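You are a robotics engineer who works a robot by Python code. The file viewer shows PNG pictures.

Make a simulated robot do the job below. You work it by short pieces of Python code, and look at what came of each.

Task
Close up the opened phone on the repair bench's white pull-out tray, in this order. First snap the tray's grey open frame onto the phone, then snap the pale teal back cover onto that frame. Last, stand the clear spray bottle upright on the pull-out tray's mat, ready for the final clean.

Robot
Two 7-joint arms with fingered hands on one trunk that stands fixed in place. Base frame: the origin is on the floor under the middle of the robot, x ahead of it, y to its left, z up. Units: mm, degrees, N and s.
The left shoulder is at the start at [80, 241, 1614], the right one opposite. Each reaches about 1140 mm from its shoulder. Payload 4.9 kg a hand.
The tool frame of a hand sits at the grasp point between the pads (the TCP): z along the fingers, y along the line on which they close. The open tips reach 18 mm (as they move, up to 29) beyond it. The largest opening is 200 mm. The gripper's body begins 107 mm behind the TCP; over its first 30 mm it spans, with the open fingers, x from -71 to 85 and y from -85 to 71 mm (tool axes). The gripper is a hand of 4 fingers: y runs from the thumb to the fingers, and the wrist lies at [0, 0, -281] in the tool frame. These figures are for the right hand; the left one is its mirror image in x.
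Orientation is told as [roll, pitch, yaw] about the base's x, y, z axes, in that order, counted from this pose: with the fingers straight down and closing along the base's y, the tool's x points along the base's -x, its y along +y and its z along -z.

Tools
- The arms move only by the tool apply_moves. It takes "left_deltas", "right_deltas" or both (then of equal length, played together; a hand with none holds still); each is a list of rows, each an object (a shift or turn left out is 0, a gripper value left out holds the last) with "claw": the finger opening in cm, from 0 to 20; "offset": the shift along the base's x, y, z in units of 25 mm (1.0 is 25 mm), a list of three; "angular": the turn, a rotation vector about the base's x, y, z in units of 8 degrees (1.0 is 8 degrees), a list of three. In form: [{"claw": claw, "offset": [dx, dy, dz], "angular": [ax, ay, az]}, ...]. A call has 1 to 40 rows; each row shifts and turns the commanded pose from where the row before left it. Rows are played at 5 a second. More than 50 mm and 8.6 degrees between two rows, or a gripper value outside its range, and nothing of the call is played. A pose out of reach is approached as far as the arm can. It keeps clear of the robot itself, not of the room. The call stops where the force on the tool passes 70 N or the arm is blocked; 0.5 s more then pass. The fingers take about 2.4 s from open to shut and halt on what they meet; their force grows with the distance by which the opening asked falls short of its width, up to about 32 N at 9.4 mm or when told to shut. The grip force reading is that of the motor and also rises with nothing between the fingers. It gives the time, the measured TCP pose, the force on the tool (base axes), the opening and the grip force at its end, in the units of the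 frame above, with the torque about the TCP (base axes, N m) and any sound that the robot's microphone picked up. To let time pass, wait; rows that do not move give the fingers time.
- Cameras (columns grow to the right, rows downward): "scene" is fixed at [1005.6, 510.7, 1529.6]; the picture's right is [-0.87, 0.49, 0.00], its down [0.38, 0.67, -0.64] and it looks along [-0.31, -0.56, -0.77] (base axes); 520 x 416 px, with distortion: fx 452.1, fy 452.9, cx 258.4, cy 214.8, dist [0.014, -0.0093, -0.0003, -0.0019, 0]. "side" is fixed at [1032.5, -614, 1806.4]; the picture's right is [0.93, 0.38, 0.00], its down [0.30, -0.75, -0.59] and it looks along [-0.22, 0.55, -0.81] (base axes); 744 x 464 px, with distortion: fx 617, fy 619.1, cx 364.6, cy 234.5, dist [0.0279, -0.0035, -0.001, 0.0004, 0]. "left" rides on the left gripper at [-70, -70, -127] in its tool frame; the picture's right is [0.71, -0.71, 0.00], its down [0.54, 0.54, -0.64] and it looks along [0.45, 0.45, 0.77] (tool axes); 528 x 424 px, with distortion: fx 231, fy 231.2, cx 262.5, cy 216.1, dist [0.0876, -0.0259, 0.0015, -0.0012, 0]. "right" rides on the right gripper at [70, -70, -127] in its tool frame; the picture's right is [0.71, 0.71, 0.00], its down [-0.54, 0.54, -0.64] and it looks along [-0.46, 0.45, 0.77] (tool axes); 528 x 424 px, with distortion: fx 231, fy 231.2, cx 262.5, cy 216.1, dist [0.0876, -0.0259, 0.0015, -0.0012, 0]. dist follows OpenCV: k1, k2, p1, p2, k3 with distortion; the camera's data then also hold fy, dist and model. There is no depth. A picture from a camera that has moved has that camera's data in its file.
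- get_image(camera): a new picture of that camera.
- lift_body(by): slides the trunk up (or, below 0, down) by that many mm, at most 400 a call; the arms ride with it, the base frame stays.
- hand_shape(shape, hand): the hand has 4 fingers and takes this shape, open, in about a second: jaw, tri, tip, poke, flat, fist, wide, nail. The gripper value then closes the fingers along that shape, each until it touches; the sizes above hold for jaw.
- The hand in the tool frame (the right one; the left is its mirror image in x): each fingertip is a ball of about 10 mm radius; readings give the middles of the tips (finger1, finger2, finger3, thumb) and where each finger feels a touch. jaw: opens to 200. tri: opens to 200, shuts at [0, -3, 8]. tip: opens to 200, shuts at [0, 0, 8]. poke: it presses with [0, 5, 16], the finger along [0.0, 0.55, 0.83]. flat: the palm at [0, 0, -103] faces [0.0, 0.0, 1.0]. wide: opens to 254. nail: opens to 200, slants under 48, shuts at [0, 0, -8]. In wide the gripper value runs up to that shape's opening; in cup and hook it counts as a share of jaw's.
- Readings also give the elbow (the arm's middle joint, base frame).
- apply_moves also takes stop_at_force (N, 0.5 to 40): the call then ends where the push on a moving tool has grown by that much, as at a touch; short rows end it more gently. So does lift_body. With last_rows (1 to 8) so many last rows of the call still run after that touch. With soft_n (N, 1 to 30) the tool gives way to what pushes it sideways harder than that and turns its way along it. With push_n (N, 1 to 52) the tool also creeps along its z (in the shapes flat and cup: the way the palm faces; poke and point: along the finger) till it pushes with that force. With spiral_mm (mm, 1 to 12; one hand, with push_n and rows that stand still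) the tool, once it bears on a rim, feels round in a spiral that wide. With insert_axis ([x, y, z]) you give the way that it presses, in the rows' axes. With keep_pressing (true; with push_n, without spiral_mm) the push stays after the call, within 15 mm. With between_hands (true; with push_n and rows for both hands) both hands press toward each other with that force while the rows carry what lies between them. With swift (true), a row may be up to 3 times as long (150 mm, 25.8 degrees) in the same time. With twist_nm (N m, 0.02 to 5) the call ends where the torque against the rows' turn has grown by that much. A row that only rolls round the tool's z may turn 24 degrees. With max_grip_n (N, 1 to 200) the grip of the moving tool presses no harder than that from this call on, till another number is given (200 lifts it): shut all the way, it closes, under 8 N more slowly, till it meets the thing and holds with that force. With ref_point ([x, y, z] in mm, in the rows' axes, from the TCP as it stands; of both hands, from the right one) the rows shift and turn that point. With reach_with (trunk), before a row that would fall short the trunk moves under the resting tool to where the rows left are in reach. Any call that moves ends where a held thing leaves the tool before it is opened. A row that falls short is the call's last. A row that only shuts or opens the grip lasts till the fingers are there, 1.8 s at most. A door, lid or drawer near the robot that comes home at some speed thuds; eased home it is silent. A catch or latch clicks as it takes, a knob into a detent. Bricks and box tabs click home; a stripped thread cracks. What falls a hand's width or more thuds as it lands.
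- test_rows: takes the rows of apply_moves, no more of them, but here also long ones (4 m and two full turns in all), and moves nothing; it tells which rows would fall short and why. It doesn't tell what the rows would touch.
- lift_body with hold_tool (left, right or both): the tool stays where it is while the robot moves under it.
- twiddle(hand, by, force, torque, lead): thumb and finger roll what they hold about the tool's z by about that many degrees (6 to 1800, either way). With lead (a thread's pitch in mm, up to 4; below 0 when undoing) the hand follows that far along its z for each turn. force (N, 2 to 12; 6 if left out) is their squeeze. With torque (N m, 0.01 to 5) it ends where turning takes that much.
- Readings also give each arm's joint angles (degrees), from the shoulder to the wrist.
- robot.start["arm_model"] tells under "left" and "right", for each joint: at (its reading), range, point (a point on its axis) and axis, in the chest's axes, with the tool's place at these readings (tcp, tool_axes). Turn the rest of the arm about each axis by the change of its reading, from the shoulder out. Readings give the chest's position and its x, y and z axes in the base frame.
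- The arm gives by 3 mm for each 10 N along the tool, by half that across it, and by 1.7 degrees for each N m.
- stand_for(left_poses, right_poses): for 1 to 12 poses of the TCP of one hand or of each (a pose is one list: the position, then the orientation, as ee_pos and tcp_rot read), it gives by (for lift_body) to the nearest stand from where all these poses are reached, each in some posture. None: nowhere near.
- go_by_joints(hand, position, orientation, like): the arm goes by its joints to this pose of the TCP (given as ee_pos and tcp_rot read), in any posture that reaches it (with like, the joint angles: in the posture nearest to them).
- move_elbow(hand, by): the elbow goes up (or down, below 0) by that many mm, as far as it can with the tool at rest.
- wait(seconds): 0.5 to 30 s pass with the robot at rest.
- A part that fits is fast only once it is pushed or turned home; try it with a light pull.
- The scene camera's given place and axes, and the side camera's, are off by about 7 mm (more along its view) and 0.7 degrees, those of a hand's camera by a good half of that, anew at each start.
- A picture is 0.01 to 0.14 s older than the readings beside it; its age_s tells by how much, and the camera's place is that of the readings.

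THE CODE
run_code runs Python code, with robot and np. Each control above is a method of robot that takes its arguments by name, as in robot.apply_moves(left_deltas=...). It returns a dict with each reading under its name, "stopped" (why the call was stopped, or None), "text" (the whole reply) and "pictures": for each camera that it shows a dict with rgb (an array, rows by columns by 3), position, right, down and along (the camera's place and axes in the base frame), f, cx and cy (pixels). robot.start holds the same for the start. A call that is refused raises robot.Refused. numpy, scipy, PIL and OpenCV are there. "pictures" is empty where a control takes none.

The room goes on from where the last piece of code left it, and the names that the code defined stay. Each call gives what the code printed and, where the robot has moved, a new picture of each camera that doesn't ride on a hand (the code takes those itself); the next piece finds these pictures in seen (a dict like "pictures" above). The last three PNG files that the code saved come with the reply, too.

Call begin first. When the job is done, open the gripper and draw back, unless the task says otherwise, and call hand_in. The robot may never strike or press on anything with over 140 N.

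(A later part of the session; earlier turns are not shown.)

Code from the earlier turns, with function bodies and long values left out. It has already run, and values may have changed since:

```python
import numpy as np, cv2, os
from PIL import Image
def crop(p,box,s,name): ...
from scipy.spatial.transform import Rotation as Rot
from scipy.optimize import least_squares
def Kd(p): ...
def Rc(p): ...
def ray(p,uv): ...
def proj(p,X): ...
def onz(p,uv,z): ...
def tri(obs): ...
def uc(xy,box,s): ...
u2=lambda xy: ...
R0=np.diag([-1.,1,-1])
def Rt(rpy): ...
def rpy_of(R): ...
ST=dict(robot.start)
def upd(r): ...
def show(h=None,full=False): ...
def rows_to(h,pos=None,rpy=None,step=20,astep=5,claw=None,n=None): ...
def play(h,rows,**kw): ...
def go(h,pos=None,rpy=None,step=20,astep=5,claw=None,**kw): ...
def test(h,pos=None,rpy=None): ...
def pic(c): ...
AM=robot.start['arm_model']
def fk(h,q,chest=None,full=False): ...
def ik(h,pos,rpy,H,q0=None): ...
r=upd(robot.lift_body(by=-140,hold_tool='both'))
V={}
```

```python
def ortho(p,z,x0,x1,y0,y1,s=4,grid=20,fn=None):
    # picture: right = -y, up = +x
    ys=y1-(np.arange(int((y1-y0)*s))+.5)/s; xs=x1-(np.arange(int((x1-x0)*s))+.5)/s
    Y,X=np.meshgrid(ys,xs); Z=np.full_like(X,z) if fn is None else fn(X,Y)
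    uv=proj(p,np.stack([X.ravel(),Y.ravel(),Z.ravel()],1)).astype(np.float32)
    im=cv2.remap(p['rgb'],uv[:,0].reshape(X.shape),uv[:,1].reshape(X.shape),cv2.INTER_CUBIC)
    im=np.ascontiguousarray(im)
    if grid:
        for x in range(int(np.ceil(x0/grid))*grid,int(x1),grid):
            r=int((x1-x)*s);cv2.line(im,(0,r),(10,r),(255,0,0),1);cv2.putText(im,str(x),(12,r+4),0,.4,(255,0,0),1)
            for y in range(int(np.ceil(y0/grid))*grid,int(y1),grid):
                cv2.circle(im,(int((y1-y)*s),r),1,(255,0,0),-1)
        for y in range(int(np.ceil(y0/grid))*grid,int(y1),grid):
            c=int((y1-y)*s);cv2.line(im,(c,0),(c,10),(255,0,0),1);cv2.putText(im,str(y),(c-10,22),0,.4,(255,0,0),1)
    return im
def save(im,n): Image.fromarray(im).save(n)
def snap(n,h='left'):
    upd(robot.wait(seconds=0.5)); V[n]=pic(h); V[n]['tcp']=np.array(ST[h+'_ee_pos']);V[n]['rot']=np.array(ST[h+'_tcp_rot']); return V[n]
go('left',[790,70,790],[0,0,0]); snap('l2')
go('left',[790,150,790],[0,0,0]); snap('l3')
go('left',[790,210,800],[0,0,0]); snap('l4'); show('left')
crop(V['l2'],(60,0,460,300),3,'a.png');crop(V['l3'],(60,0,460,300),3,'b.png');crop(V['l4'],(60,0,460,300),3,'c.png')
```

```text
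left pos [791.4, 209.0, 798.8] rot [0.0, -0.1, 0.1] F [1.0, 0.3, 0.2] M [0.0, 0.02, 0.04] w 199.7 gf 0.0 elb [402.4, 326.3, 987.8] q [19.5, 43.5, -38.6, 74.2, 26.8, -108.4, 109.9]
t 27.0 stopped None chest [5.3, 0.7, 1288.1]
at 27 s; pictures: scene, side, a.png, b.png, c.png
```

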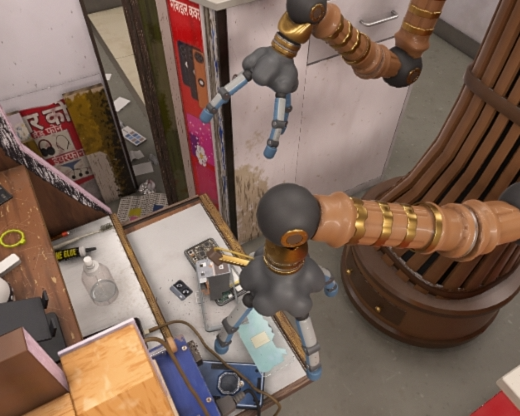

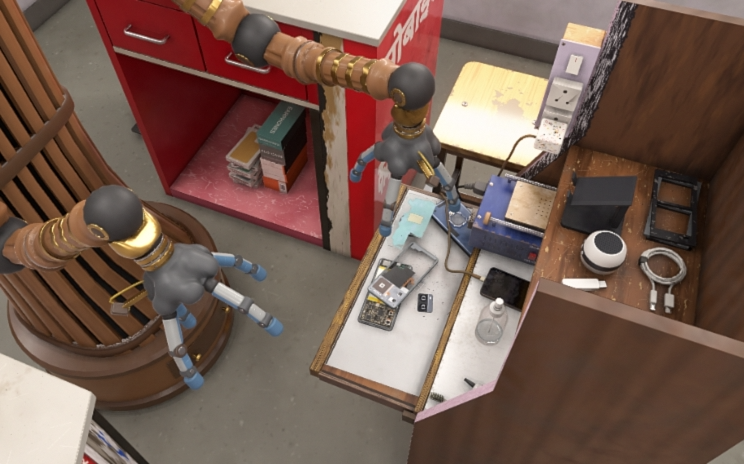

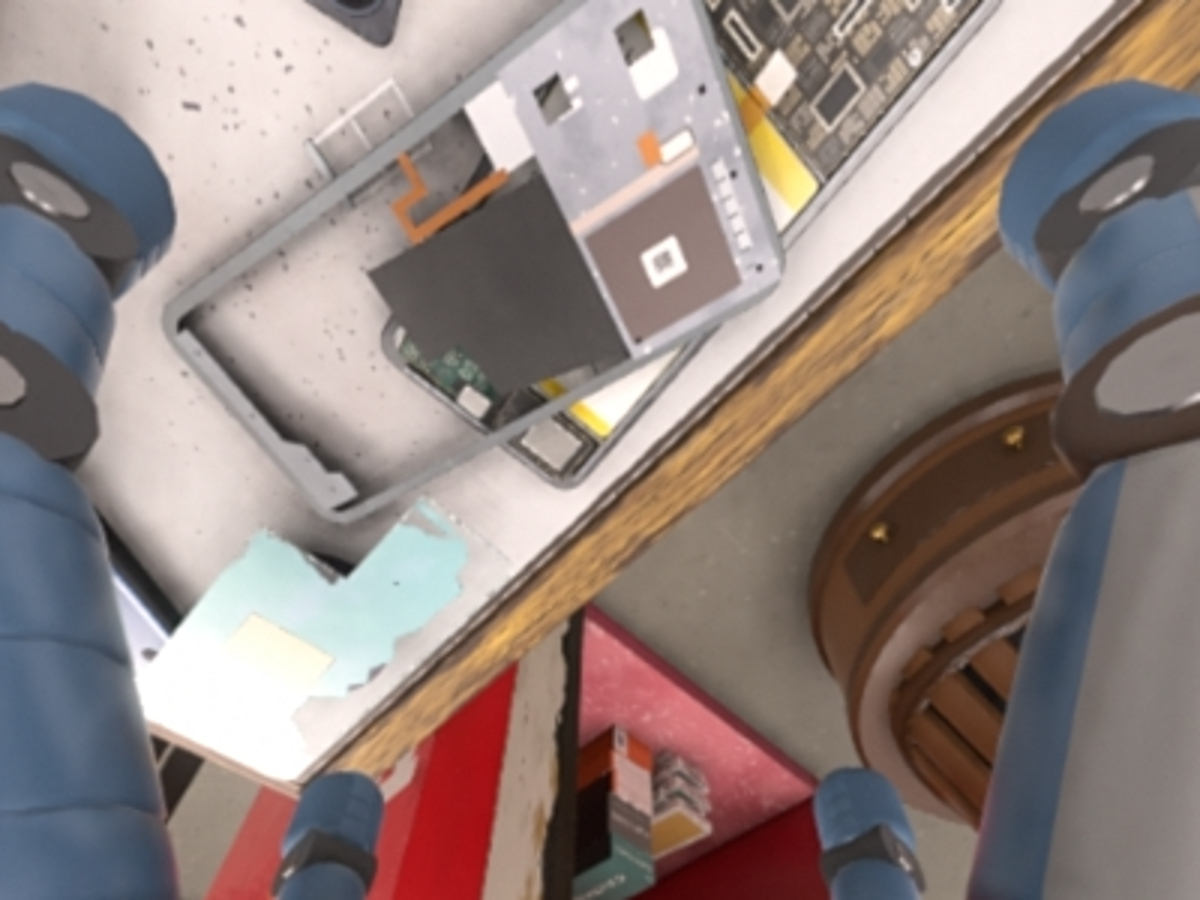

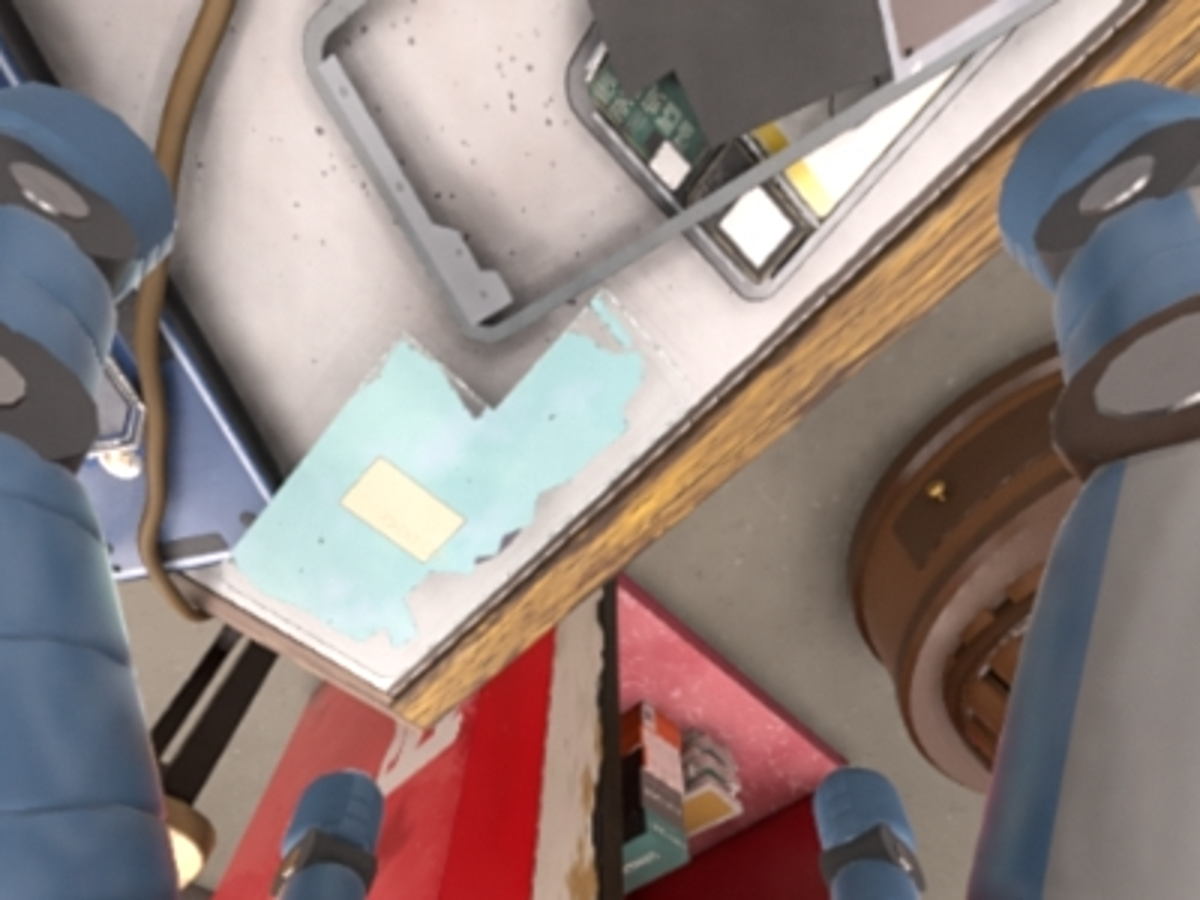

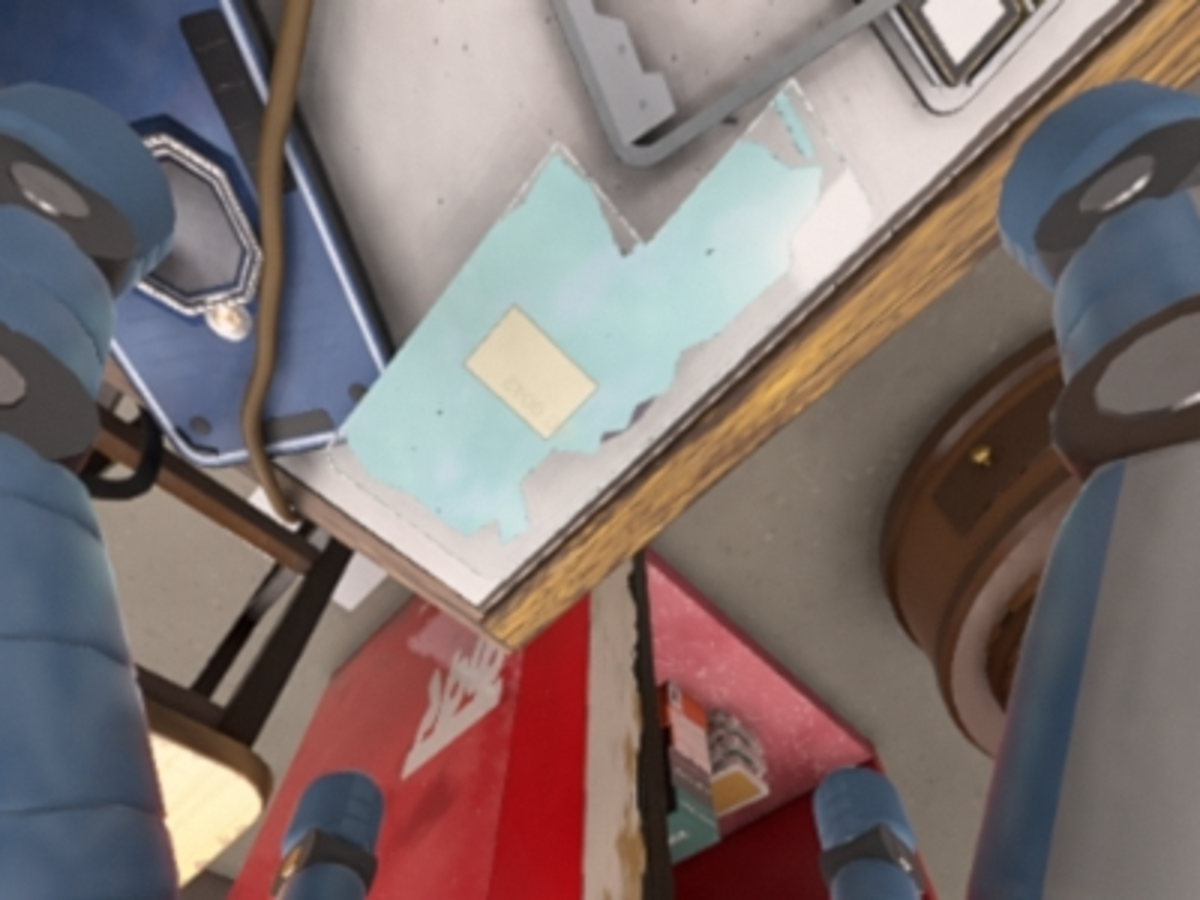

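```python
go('left',[810,0,800],[0,0,0]); snap('l5')
go('left',[810,0,800],[0,0,-45]); snap('l6')
go('left',[820,20,800],[0,0,-90]); snap('l7')
go('left',[830,20,800],[0,0,-135]); snap('l8')
go('left',[830,-10,800],[0,0,-179]); snap('l9'); show('left')
save(np.vstack([np.hstack([V['l5']['rgb'],V['l6']['rgb']]),np.hstack([V['l7']['rgb'],V['l8']['rgb']])]),'a.png')
crop(V['l9'],(0,0,528,424),2,'b.png')
```

```text
left pos [829.5, -11.3, 801.0] rot [0.0, -0.2, -178.7] F [-0.7, 0.1, -0.4] M [-0.01, -0.03, 0.02] w 199.7 gf 0.0 elb [491.3, 234.6, 1101.0] q [4.1, 63.4, -64.3, 51.2, 53.6, -91.1, -48.3]
t 41.6 stopped None chest [5.2, -1.3, 1286.0]
at 42 s; pictures: scene, side, a.png, b.png
```

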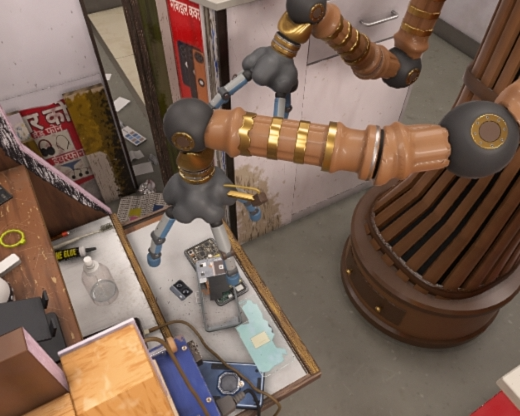

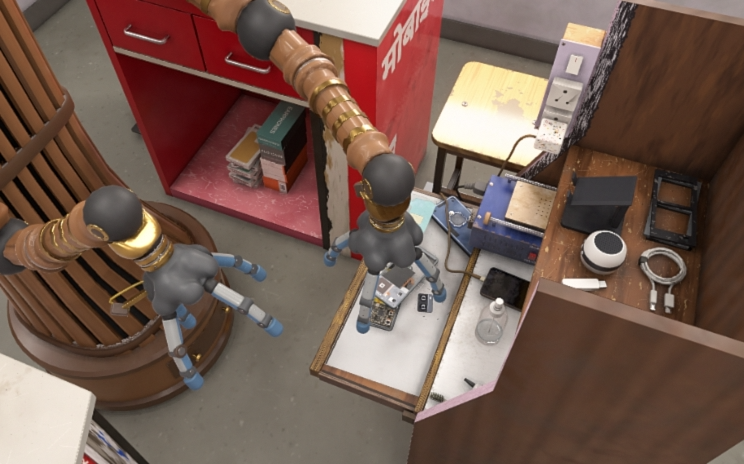

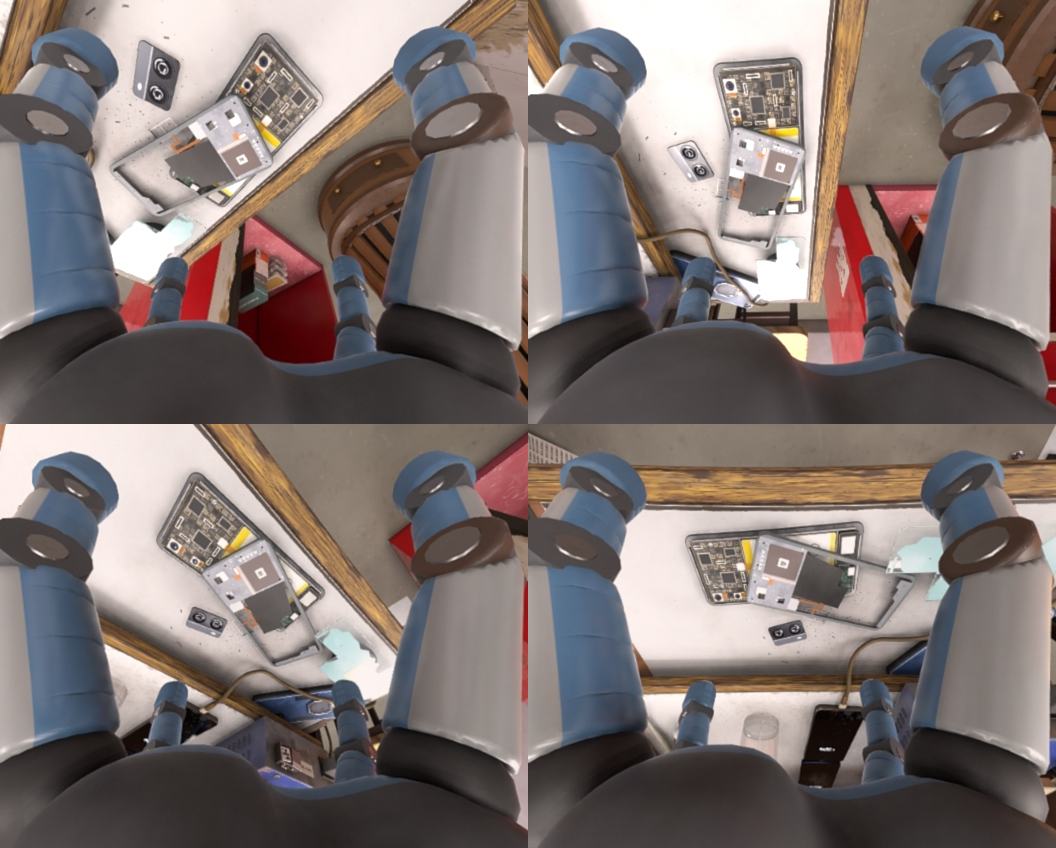

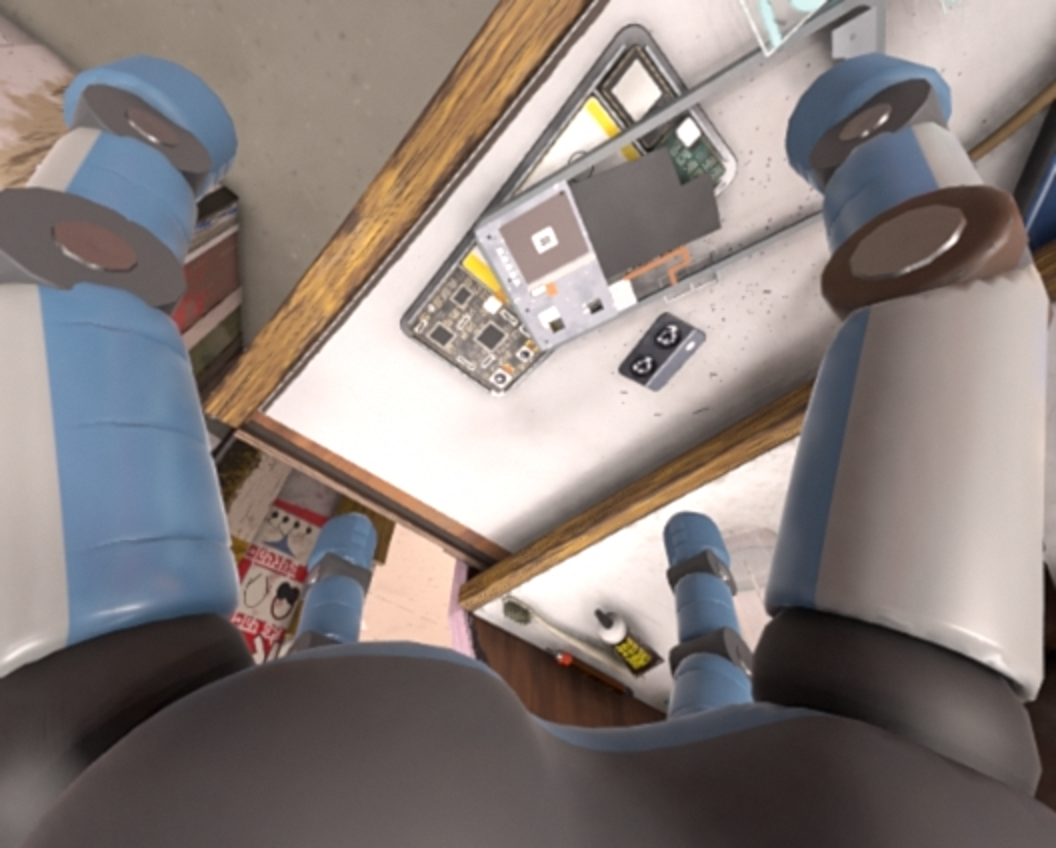

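```python
for n,v in V.items():
    if 'tcp' in v:
        R=Rt(v['rot']); print(n,R.T@(v['position']-v['tcp']), np.round((R.T@Rc(v).T).T.ravel()*1000))
# finger mask from the views
stack=np.stack([V[n]['rgb'].astype(float) for n in V]); 
mask=np.zeros((424,528),np.uint8)
cv2.fillPoly(mask,[np.array([[0,0],[528,0],[528,22],[420,22],[388,55],[390,90],[405,150],[378,290],[365,252],[328,252],[328,345],[270,355],[225,315],[185,315],[192,252],[150,252],[125,300],[100,150],[122,75],[100,25],[0,22]])],255)
X0,X1,Y0,Y1,SS=740,1000,-110,300,3
def orth_g(v,z):
    im=ortho(v,z,X0,X1,Y0,Y1,SS,0); m=ortho({**v,'rgb':mask},z,X0,X1,Y0,Y1,SS,0)
    return cv2.cvtColor(im,cv2.COLOR_RGB2GRAY), cv2.erode((m>250).astype(np.uint8),np.ones((9,9)))
def o2w(c,r,z): return np.array([X1-(r+.5)/SS,Y1-(c+.5)/SS,z])
def tracks(names,refs,z=715,hw=16,sr=36,thr=0.8,VV=None):
    VV=VV or V
    G={n:orth_g(VV[n],z) for n in names}; T=[]
    for ref in refs:
        g,m=G[ref]; cs=cv2.goodFeaturesToTrack(g,150,0.02,14,mask=cv2.erode(m,np.ones((2*hw,2*hw))),blockSize=9)
        for c in cs[:,0].astype(int):
            x,y=c
            if min(x,y)<hw+sr or x>=g.shape[1]-hw-sr or y>=g.shape[0]-hw-sr: continue
            t=g[y-hw:y+hw+1,x-hw:x+hw+1]; ob={ref:proj(VV[ref],o2w(x,y,z))[0]}
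            for n in names:
                if n==ref: continue
                g2,m2=G[n]; rr=cv2.matchTemplate(g2[y-hw-sr:y+hw+sr+1,x-hw-sr:x+hw+sr+1],t,cv2.TM_CCOEFF_NORMED)
                _,mx,_,(a,b)=cv2.minMaxLoc(rr)
                if mx<thr or a in(0,2*sr) or b in(0,2*sr): continue
                da=.5*(rr[b,a-1]-rr[b,a+1])/(rr[b,a-1]-2*mx+rr[b,a+1]);db=.5*(rr[b-1,a]-rr[b+1,a])/(rr[b-1,a]-2*mx+rr[b+1,a])
                xx,yy=x+a-sr,y+b-sr
                if not m2[yy-hw:yy+hw,xx-hw:xx+hw].all(): continue
                ob[n]=proj(VV[n],o2w(xx+da,yy+db,z))[0]
            if len(ob)>=3: T.append(ob)
    return T
names=list(V)
T=tracks(names,['l5','l2','l7','l8','l3','l4'])
print(len(T),{n:sum(n in t for t in T) for n in names})
def corr(v,m,d=None):
    R=Rc(v); w=dict(v)
    R2=Rot.from_rotvec(np.radians(m[3:6])).as_matrix()@R; p=v['position']+R.T@m[:3]
    if d is not None:
        R2=R2@Rot.from_rotvec(np.radians(d[3:])).as_matrix().T; p=p+d[:3]
    w['position']=p;w['right'],w['down'],w['along']=R2; return w
from scipy.sparse import lil_matrix
def BA(T,names,sp=0.3,sa=0.08,m0=np.zeros(6),VV=None):
    VV=VV or V
    X=np.array([tri([(corr(VV[n],m0),uv) for n,uv in t.items()])[0] for t in T]); nv=len(names)
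    idx={n:([i for i,t in enumerate(T) if n in t],np.array([t[n] for t in T if n in t])) for n in names}
    def f(x):
        m=x[:6];D=x[6:6+6*nv].reshape(nv,6);X=x[6+6*nv:].reshape(-1,3);out=[]
        for j,n in enumerate(names):
            if idx[n][0]: out.append(((proj(corr(VV[n],m,D[j]),X[idx[n][0]])-idx[n][1])/0.3).ravel())
        out+= [(D/np.r_[[sp]*3,[sa]*3]).ravel(), m/np.r_[[4]*3,[.4]*3]]
        return np.concatenate(out)
    x0=np.r_[m0,np.zeros(6*nv),X.ravel()];N=len(f(x0));J=lil_matrix((N,len(x0)));r=0
    for j,n in enumerate(names):
        for i in idx[n][0]:
            J[r:r+2,:6]=1;J[r:r+2,6+6*j:12+6*j]=1;J[r:r+2,6+6*nv+3*i:9+6*nv+3*i]=1;r+=2
    for k in range(6*nv):J[r+k,6+k]=1
    for k in range(6):J[r+6*nv+k,k]=1
    s=least_squares(f,x0,jac_sparsity=J,loss='cauchy',f_scale=2,x_scale='jac',max_nfev=60)
    print('median res px',np.median(abs(s.fun[:r]))*.3)
    return s.x[:6],s.x[6:6+6*nv].reshape(nv,6),s.x[6+6*nv:].reshape(-1,3)
ML,D,XP=BA(T,names)
print(np.round(ML,2).tolist());print(np.round(D,2).tolist())
```

```text
l2 [ -68.7  -69.  -126.5] [ 706. -708.    1.  542.  540. -643.  455.  455.  766.]
l3 [ -70.4  -70.6 -125.9] [ 706. -708.   -0.  542.  541. -644.  456.  454.  765.]
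l4 [ -68.7  -70.  -126.1] [ 706. -708.    1.  542.  540. -643.  455.  455.  765.]
l5 [ -67.9  -69.  -128. ] [ 707. -707.    0.  541.  541. -644.  455.  455.  765.]
l6 [ -68.7  -71.  -126.3] [ 707. -707.    1.  542.  540. -644.  455.  456.  765.]
l7 [ -68.5  -70.1 -124.6] [ 707. -708.    1.  541.  540. -644.  456.  456.  765.]
l8 [ -70.2  -69.6 -127.2] [ 706. -708.    1.  543.  542. -642.  454.  454.  767.]
l9 [ -69.3  -70.  -127.2] [ 709. -705.   -0.  539.  543. -644.  454.  456.  765.]
684 {'l1': 554, 'l2': 444, 'l3': 250, 'l4': 130, 'l5': 532, 'l6': 571, 'l7': 565, 'l8': 477, 'l9': 407}
median res px 0.2526242440319564
[0.54, -0.0, 0.09, -0.01, -0.06, -0.33]
[[-0.29, -0.44, -0.26, -0.08, 0.05, 0.1], [0.1, -0.49, 0.25, -0.1, -0.02, -0.0], [-0.07, 0.04, 0.26, 0.01, 0.03, -0.07], [0.27, 0.26, -0.23, 0.06, -0.08, -0.25], [0.19, -0.73, -0.23, -0.1, 0.01, -0.13], [0.1, -0.17, 0.01, -0.01, -0.05, -0.17], [-0.2, 0.49, 0.59, 0.13, 0.02, 0.22], [1.3, 0.69, 1.2, 0.34, -0.21, 0.22], [1.11, 0.29, 1.07, 0.06, -0.21, 0.6]]
at 42 s; pictures: none, as the robot has not moved
```

```python
import scipy.sparse as sp, scipy.sparse.linalg as spl
def BA(T,names,sp_=0.7,sa=0.1,m0=np.zeros(6),VV=None,it=25,mprior=(4,.4)):
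    VV=VV or V
    X=np.array([tri([(corr(VV[n],m0),uv) for n,uv in t.items()])[0] for t in T]); nv=len(names)
    idx={n:(np.array([i for i,t in enumerate(T) if n in t],int),np.array([t[n] for t in T if n in t])) for n in names}
    m=m0.copy();D=np.zeros((nv,6));N=6+6*nv+3*len(T)
    for k in range(it):
        rows=[];cols=[];vals=[];res=[];r0=0;raw=[]
        for j,n in enumerate(names):
            I,uv=idx[n]
            if not len(I): continue
            b=proj(corr(VV[n],m,D[j]),X[I]);e=b-uv;en=np.linalg.norm(e,axis=1);raw.append(en)
            c=max(0.35,3*0.7**k);w=np.repeat(1/np.sqrt(1+(en/c)**2)/0.4,2);rr=r0+np.arange(2*len(I))
            for a in range(6):
                dd=np.zeros(6);dd[a]=1e-3
                for col,pp in((a,proj(corr(VV[n],m+dd,D[j]),X[I])),(6+6*j+a,proj(corr(VV[n],m,D[j]+dd),X[I]))):
                    rows.append(rr);cols.append(np.full(len(rr),col));vals.append((pp-b).ravel()*1e3*w)
            for a in range(3):
                dd=np.zeros(3);dd[a]=1e-3
                rows.append(rr);cols.append(np.repeat(6+6*nv+3*I+a,2));vals.append((proj(corr(VV[n],m,D[j]),X[I]+dd)-b).ravel()*1e3*w)
            res.append(e.ravel()*w);r0+=len(rr)
        J=sp.csr_matrix((np.concatenate(vals),(np.concatenate(rows),np.concatenate(cols))),shape=(r0,N));res=np.concatenate(res)
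        pw=np.r_[[1/mprior[0]]*3,[1/mprior[1]]*3,np.tile([1/sp_]*3+[1/sa]*3,nv),np.full(3*len(T),1e-3)]**2
        x=np.r_[m-(m0 if mprior[0]<2 else 0),D.ravel(),np.zeros(3*len(T))]
        H=(J.T@J+sp.diags(pw)).tocsc()
        dx=-spl.spsolve(H,J.T@res+pw*x)
        m=m+dx[:6];D=D+dx[6:6+6*nv].reshape(nv,6);X=X+dx[6+6*nv:].reshape(-1,3)
    sd=[np.sqrt(spl.spsolve(H,np.eye(1,N,a)[0])[a]) for a in range(6)]
    print('median res px',np.median(np.concatenate(raw)),'sd',np.round(sd,2).tolist())
    return m,D,X
ML,D,XP=BA(T,names)
print(np.round(ML,2).tolist());print(np.array2string(D,precision=2))
W={n:corr(V[n],ML,D[j]) for j,n in enumerate(names)}
err=np.array([np.mean([np.linalg.norm(proj(W[n],X)[0]-uv) for n,uv in t.items()]) for t,X in zip(T,XP)])
good=(err<0.4)&np.array([len(t)>=4 for t in T])
im=ortho(W['l5'],715,760,960,-100,200,5)
for X in XP[good][::2]:
    c=(int((200-X[1])*5),int((960-X[0])*5));cv2.circle(im,c,2,(0,255,0),-1);cv2.putText(im,'%.1f'%(X[2]-700),c,0,.4,(255,0,255),1)
save(im,'a.png')
```

```text
median res px 0.11307833166623302 sd [0.4, 2.58, 3.05, 0.07, 0.14, 0.16]
[2.48, 0.06, 0.44, 0.08, -0.12, -0.31]
[[-0.97  0.1  -0.14 -0.04  0.    0.01]
 [-0.04 -0.    0.29 -0.01  0.03  0.01]
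 [-0.56 -0.18  0.45  0.04  0.02 -0.05]
 [ 0.39  0.11  0.85 -0.01  0.01 -0.1 ]
 [ 0.3   0.04 -0.43  0.02 -0.01  0.01]
 [ 1.17 -0.43 -0.32 -0.02 -0.02  0.05]
 [-0.5  -0.11  0.03 -0.04  0.04  0.07]
 [ 0.35  0.41  0.12 -0.   -0.05 -0.03]
 [-0.13  0.07 -0.85  0.    0.01  0.02]]
at 42 s; pictures: a.png
```

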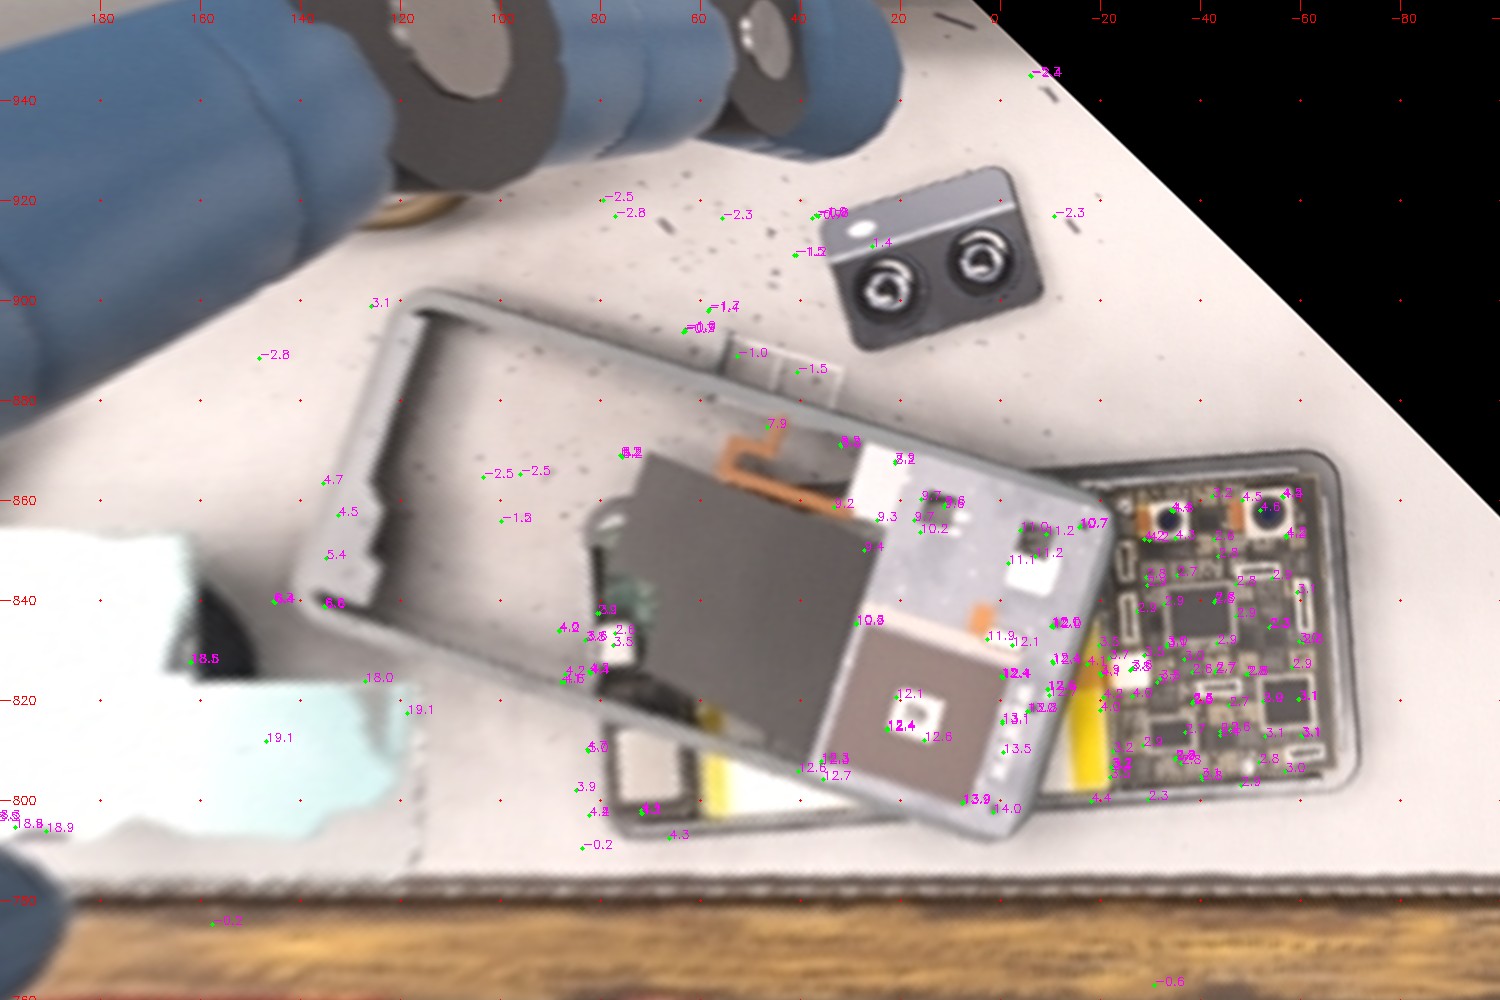

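```python
go('left',[800,20,825],[0,0,-135]);
go('left',[780,20,825],[0,-25,0] and rpy_of(Rot.from_euler('y',-25,degrees=True).as_matrix()@Rt([0,0,-135]))); snap('l10'); show('left')
go('left',[760,140,825],rpy_of(Rot.from_euler('y',-25,degrees=True).as_matrix()@Rt([0,0,-135]))); snap('l11')
go('left',[800,20,825],rpy_of(Rot.from_euler('y',-25,degrees=True).as_matrix()@Rt([0,0,-45]))); snap('l12'); show('left')
go('left',[830,50,825],rpy_of(Rot.from_euler('x',-25,degrees=True).as_matrix()@Rt([0,0,-45]))); snap('l13'); show('left')
go('left',[820,20,825],rpy_of(Rot.from_euler('y',-28,degrees=True).as_matrix()@Rt([0,0,30]))); snap('l14'); show('left')
save(np.vstack([np.hstack([V['l10']['rgb'],V['l12']['rgb']]),np.hstack([V['l13']['rgb'],V['l14']['rgb']])]),'a.png')
crop(V['l11'],(60,0,460,300),3,'b.png')
```

```text
left pos [780.2, 20.2, 824.6] rot [18.1, 17.3, -132.2] F [-0.8, 0.0, -0.4] M [0.0, -0.04, 0.04] w 199.7 gf 0.1 elb [407.4, 337.4, 991.6] q [23.2, 47.2, -70.7, 93.2, 25.7, -91.3, 7.5]
t 45.7 stopped None chest [4.9, 0.2, 1287.3]
left pos [799.5, 16.5, 825.4] rot [18.5, -17.0, -47.9] F [0.0, -0.4, -0.7] M [-0.03, 0.0, 0.0] w 199.7 gf 0.0 elb [375.6, 265.9, 946.3] q [10.9, 37.6, -47.5, 89.4, 12.3, -94.9, 83.3]
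t 52.5 stopped None chest [5.2, 0.3, 1286.0]
left pos [830.0, 50.0, 825.3] rot [-18.5, -17.4, -42.0] F [0.3, -0.3, 0.1] M [-0.02, -0.01, -0.02] w 199.7 gf 0.1 elb [430.7, 281.5, 1012.7] q [9.7, 47.5, -30.0, 63.1, 46.6, -96.3, 67.5]
t 55.0 stopped None chest [7.0, -1.0, 1286.8]
left pos [821.3, 19.6, 826.0] rot [-14.7, -24.0, 32.8] F [0.1, 0.0, -0.6] M [-0.02, 0.01, 0.02] w 199.7 gf 0.0 elb [351.5, 221.2, 932.3] q [0.0, 32.7, -29.2, 87.8, 2.3, -91.7, 148.8]
t 59.1 stopped None chest [4.9, -1.0, 1287.8]
at 59 s; pictures: scene, side, a.png, b.png
```

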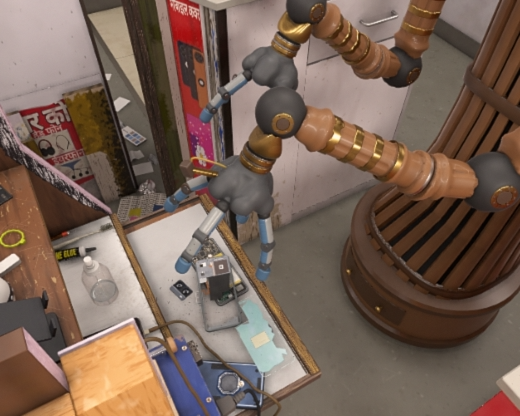

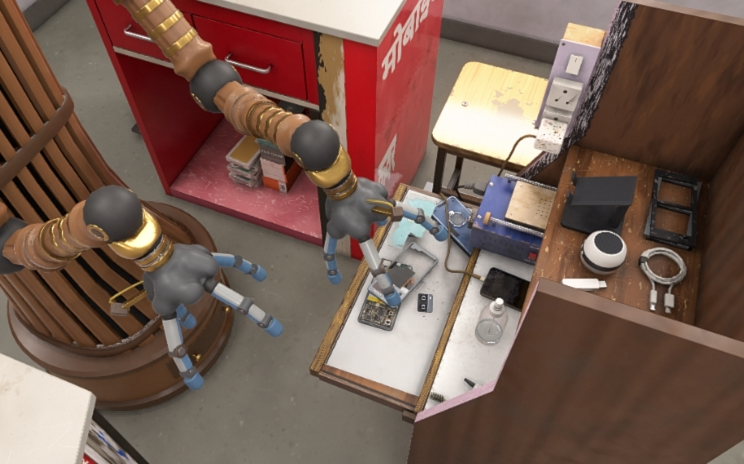

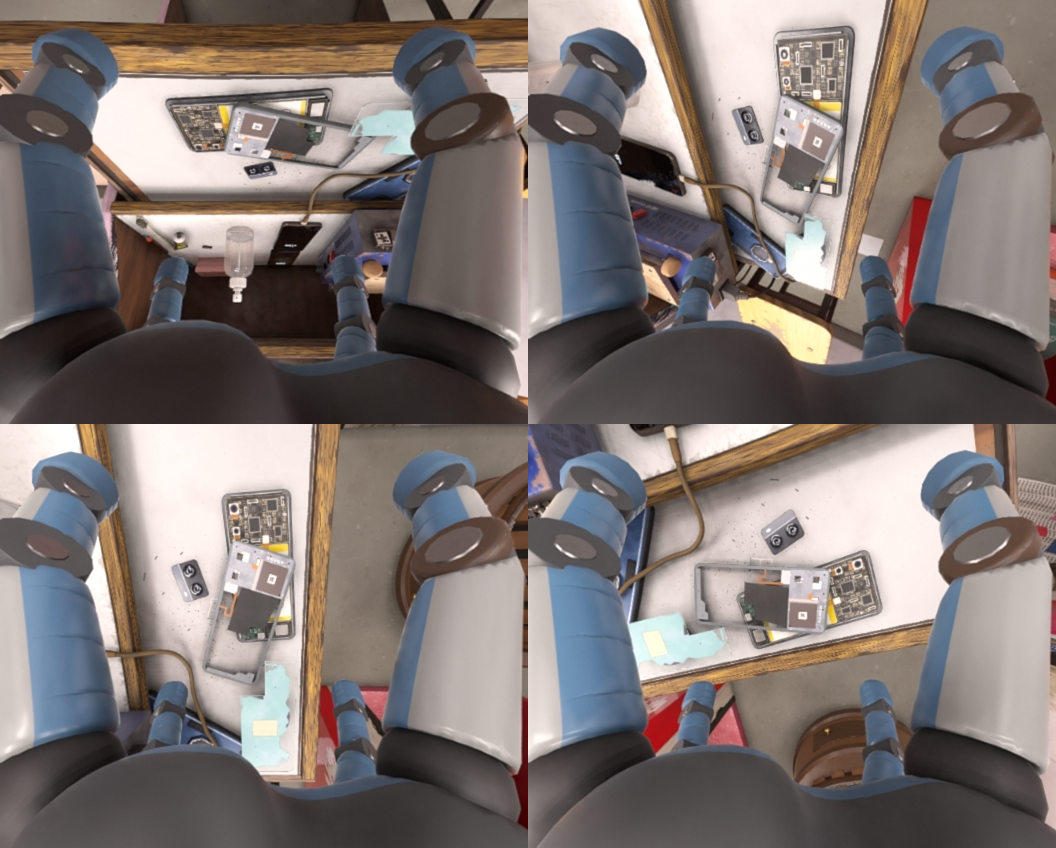

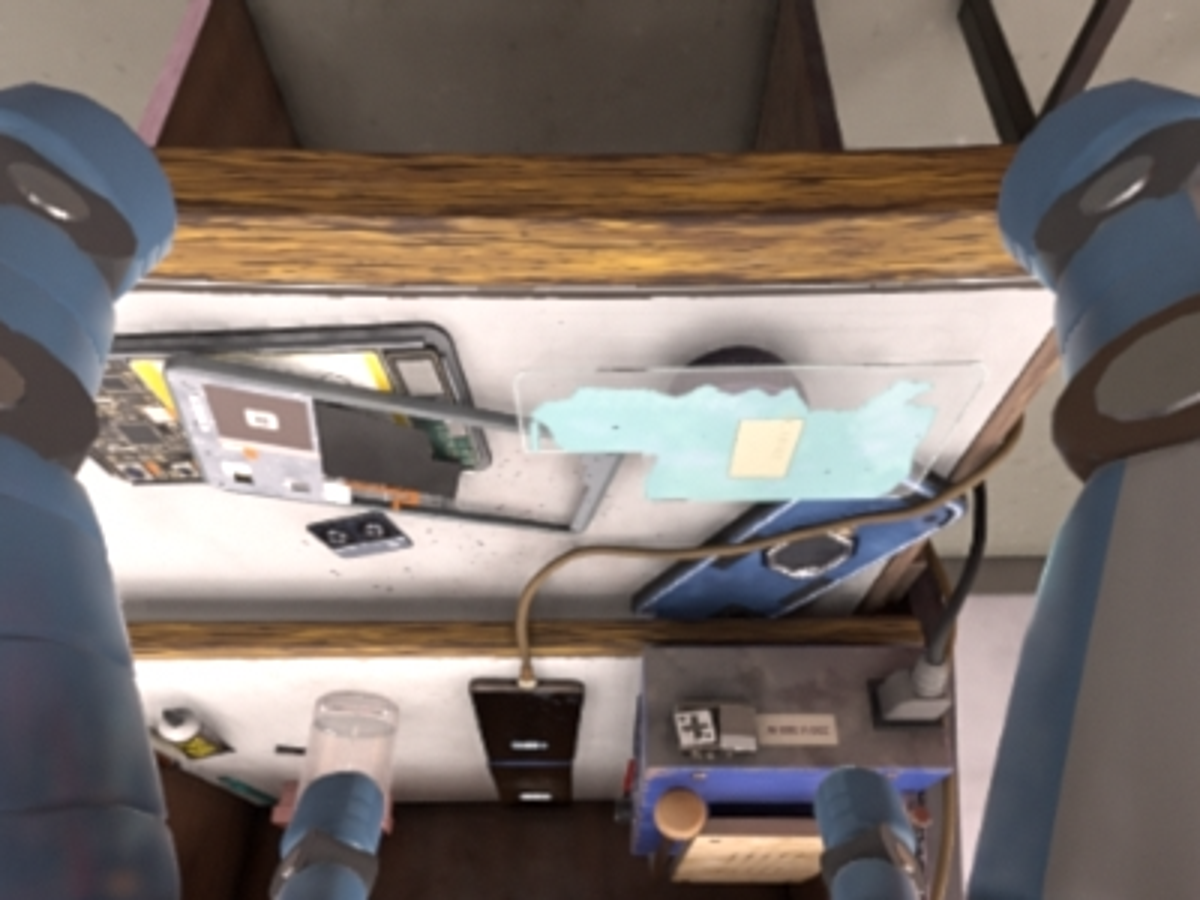

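```python
names=list(V)
T=tracks(names,['l5','l2','l7','l8','l3','l4','l13','l14'],z=706,thr=0.82)
print(len(T),{n:sum(n in t for t in T) for n in names})
ML,D,XP=BA(T,names,sp_=0.6,sa=0.06)
print(np.round(ML,2).tolist());print(np.array2string(D,precision=2))
W={n:corr(V[n],ML,D[j]) for j,n in enumerate(names)}
err=np.array([np.mean([np.linalg.norm(proj(W[n],X)[0]-uv) for n,uv in t.items()]) for t,X in zip(T,XP)])
good=(err<0.4)&np.array([len(t)>=5 for t in T])
im=ortho(W['l13'],706,760,960,-100,200,5)
for X in XP[good][::2]:
    c=(int((200-X[1])*5),int((960-X[0])*5));cv2.circle(im,c,2,(0,255,0),-1);cv2.putText(im,'%.1f'%(X[2]-700),c,0,.4,(255,0,255),1)
save(im,'a.png')
```

```text
1013 {'l1': 842, 'l2': 594, 'l3': 320, 'l4': 165, 'l5': 801, 'l6': 835, 'l7': 835, 'l8': 748, 'l9': 651, 'l10': 542, 'l11': 341, 'l12': 794, 'l13': 910, 'l14': 903}
median res px 0.12968312705045587 sd [0.24, 0.51, 0.71, 0.04, 0.06, 0.07]
[2.62, 1.6, -1.3, 0.05, -0.16, -0.28]
[[-0.87  0.18  0.1  -0.03 -0.    0.01]
 [ 0.02  0.16  0.49 -0.02  0.02  0.01]
 [-0.54  0.07  0.41  0.03  0.02 -0.05]
 [ 0.36  0.19  0.84  0.01  0.02 -0.12]
 [ 0.48  0.1  -0.21  0.03 -0.01  0.01]
 [ 1.38 -0.6  -0.09 -0.01 -0.01  0.04]
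 [-0.5  -0.44  0.21 -0.03  0.02  0.06]
 [ 0.23  0.14  0.3  -0.01 -0.06 -0.05]
 [-0.35 -0.12 -0.58 -0.    0.02  0.01]
 [ 0.07  1.26 -0.4  -0.02  0.    0.04]
 [-0.27 -0.19  0.59 -0.01 -0.02  0.02]
 [ 0.66 -0.16 -0.3   0.01  0.03  0.01]
 [-0.42 -0.04 -0.78 -0.03  0.04  0.01]
 [-0.22 -0.56 -0.58  0.02 -0.07 -0.02]]
at 59 s; pictures: a.png
```

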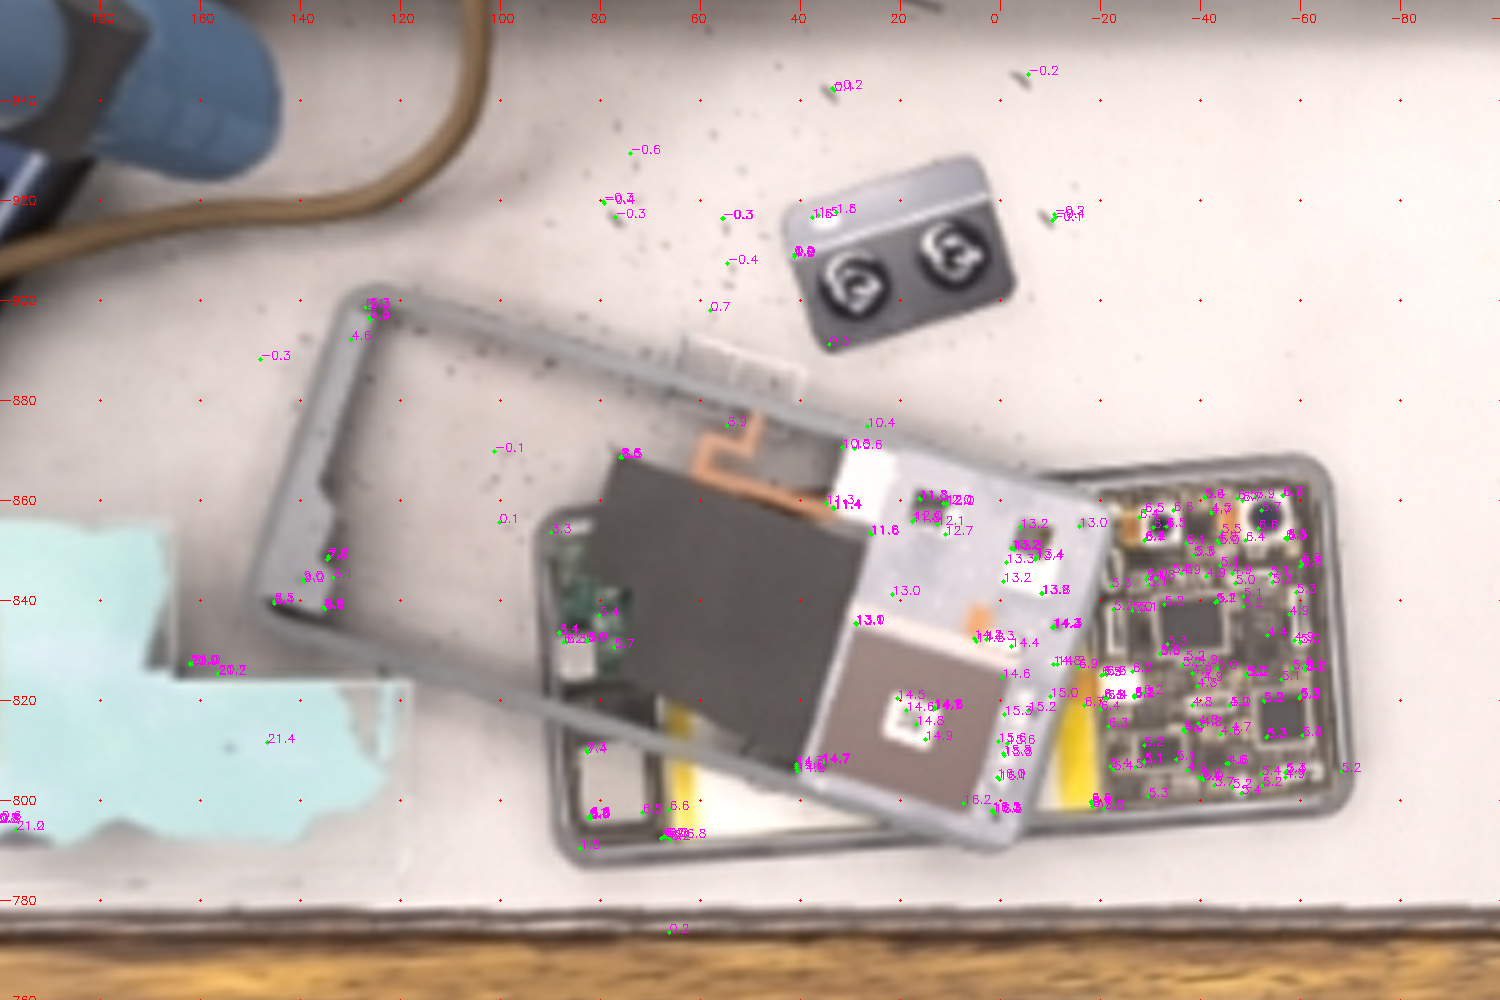

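```python
G=XP[good]
sel=G[(G[:,2]>709.5)&(G[:,2]<718)&(G[:,1]<60)&(G[:,1]>-25)]
A=np.c_[np.ones(len(sel)),sel[:,0]-840,sel[:,1]-60];w=np.ones(len(sel))
for i in range(10):
    cf=np.linalg.lstsq(A*w[:,None],sel[:,2]*w,rcond=None)[0];w=1/np.sqrt(1+((A@cf-sel[:,2])/.2)**2)
print(cf.tolist(),len(sel))
def mortho(ns,z,x0,x1,y0,y1,s,fn=None,WW=None,grid=10):
    WW=WW or W;ims=[]
    for n in ns:
        im=ortho(WW[n],z,x0,x1,y0,y1,s,0,fn).astype(np.float32);m=ortho({**WW[n],'rgb':mask},z,x0,x1,y0,y1,s,0,fn)>250
        im[~m]=np.nan;ims.append(im)
    im=np.nan_to_num(np.nanmean(ims,0)).astype(np.uint8)
    if grid:
        for x in range(int(np.ceil(x0/grid))*grid,int(x1),grid):
            r=int((x1-x)*s);cv2.putText(im,str(x),(2,r+4),0,.4,(255,0,0),1)
            for y in range(int(np.ceil(y0/grid))*grid,int(y1),grid): cv2.circle(im,(int((y1-y)*s),r),1,(255,0,0),-1)
        for y in range(int(np.ceil(y0/grid))*grid,int(y1),grid): cv2.putText(im,str(y),(int((y1-y)*s)-10,12),0,.4,(255,0,0),1)
    return im
import warnings;warnings.simplefilter('ignore')
save(mortho(names,706,770,890,-90,110,7),'a.png')
save(mortho(names,0,780,920,-40,160,7,fn=lambda X,Y:cf[0]+cf[1]*(X-840)+cf[2]*(Y-60)),'b.png')
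save(mortho(['l3','l4','l13','l11','l7','l14'],721.3,765,885,100,300,7),'c.png')
```

```text
[711.7747087993478, -0.06713544750618497, -0.03133987201244937] 174
at 59 s; pictures: a.png, b.png, c.png
```

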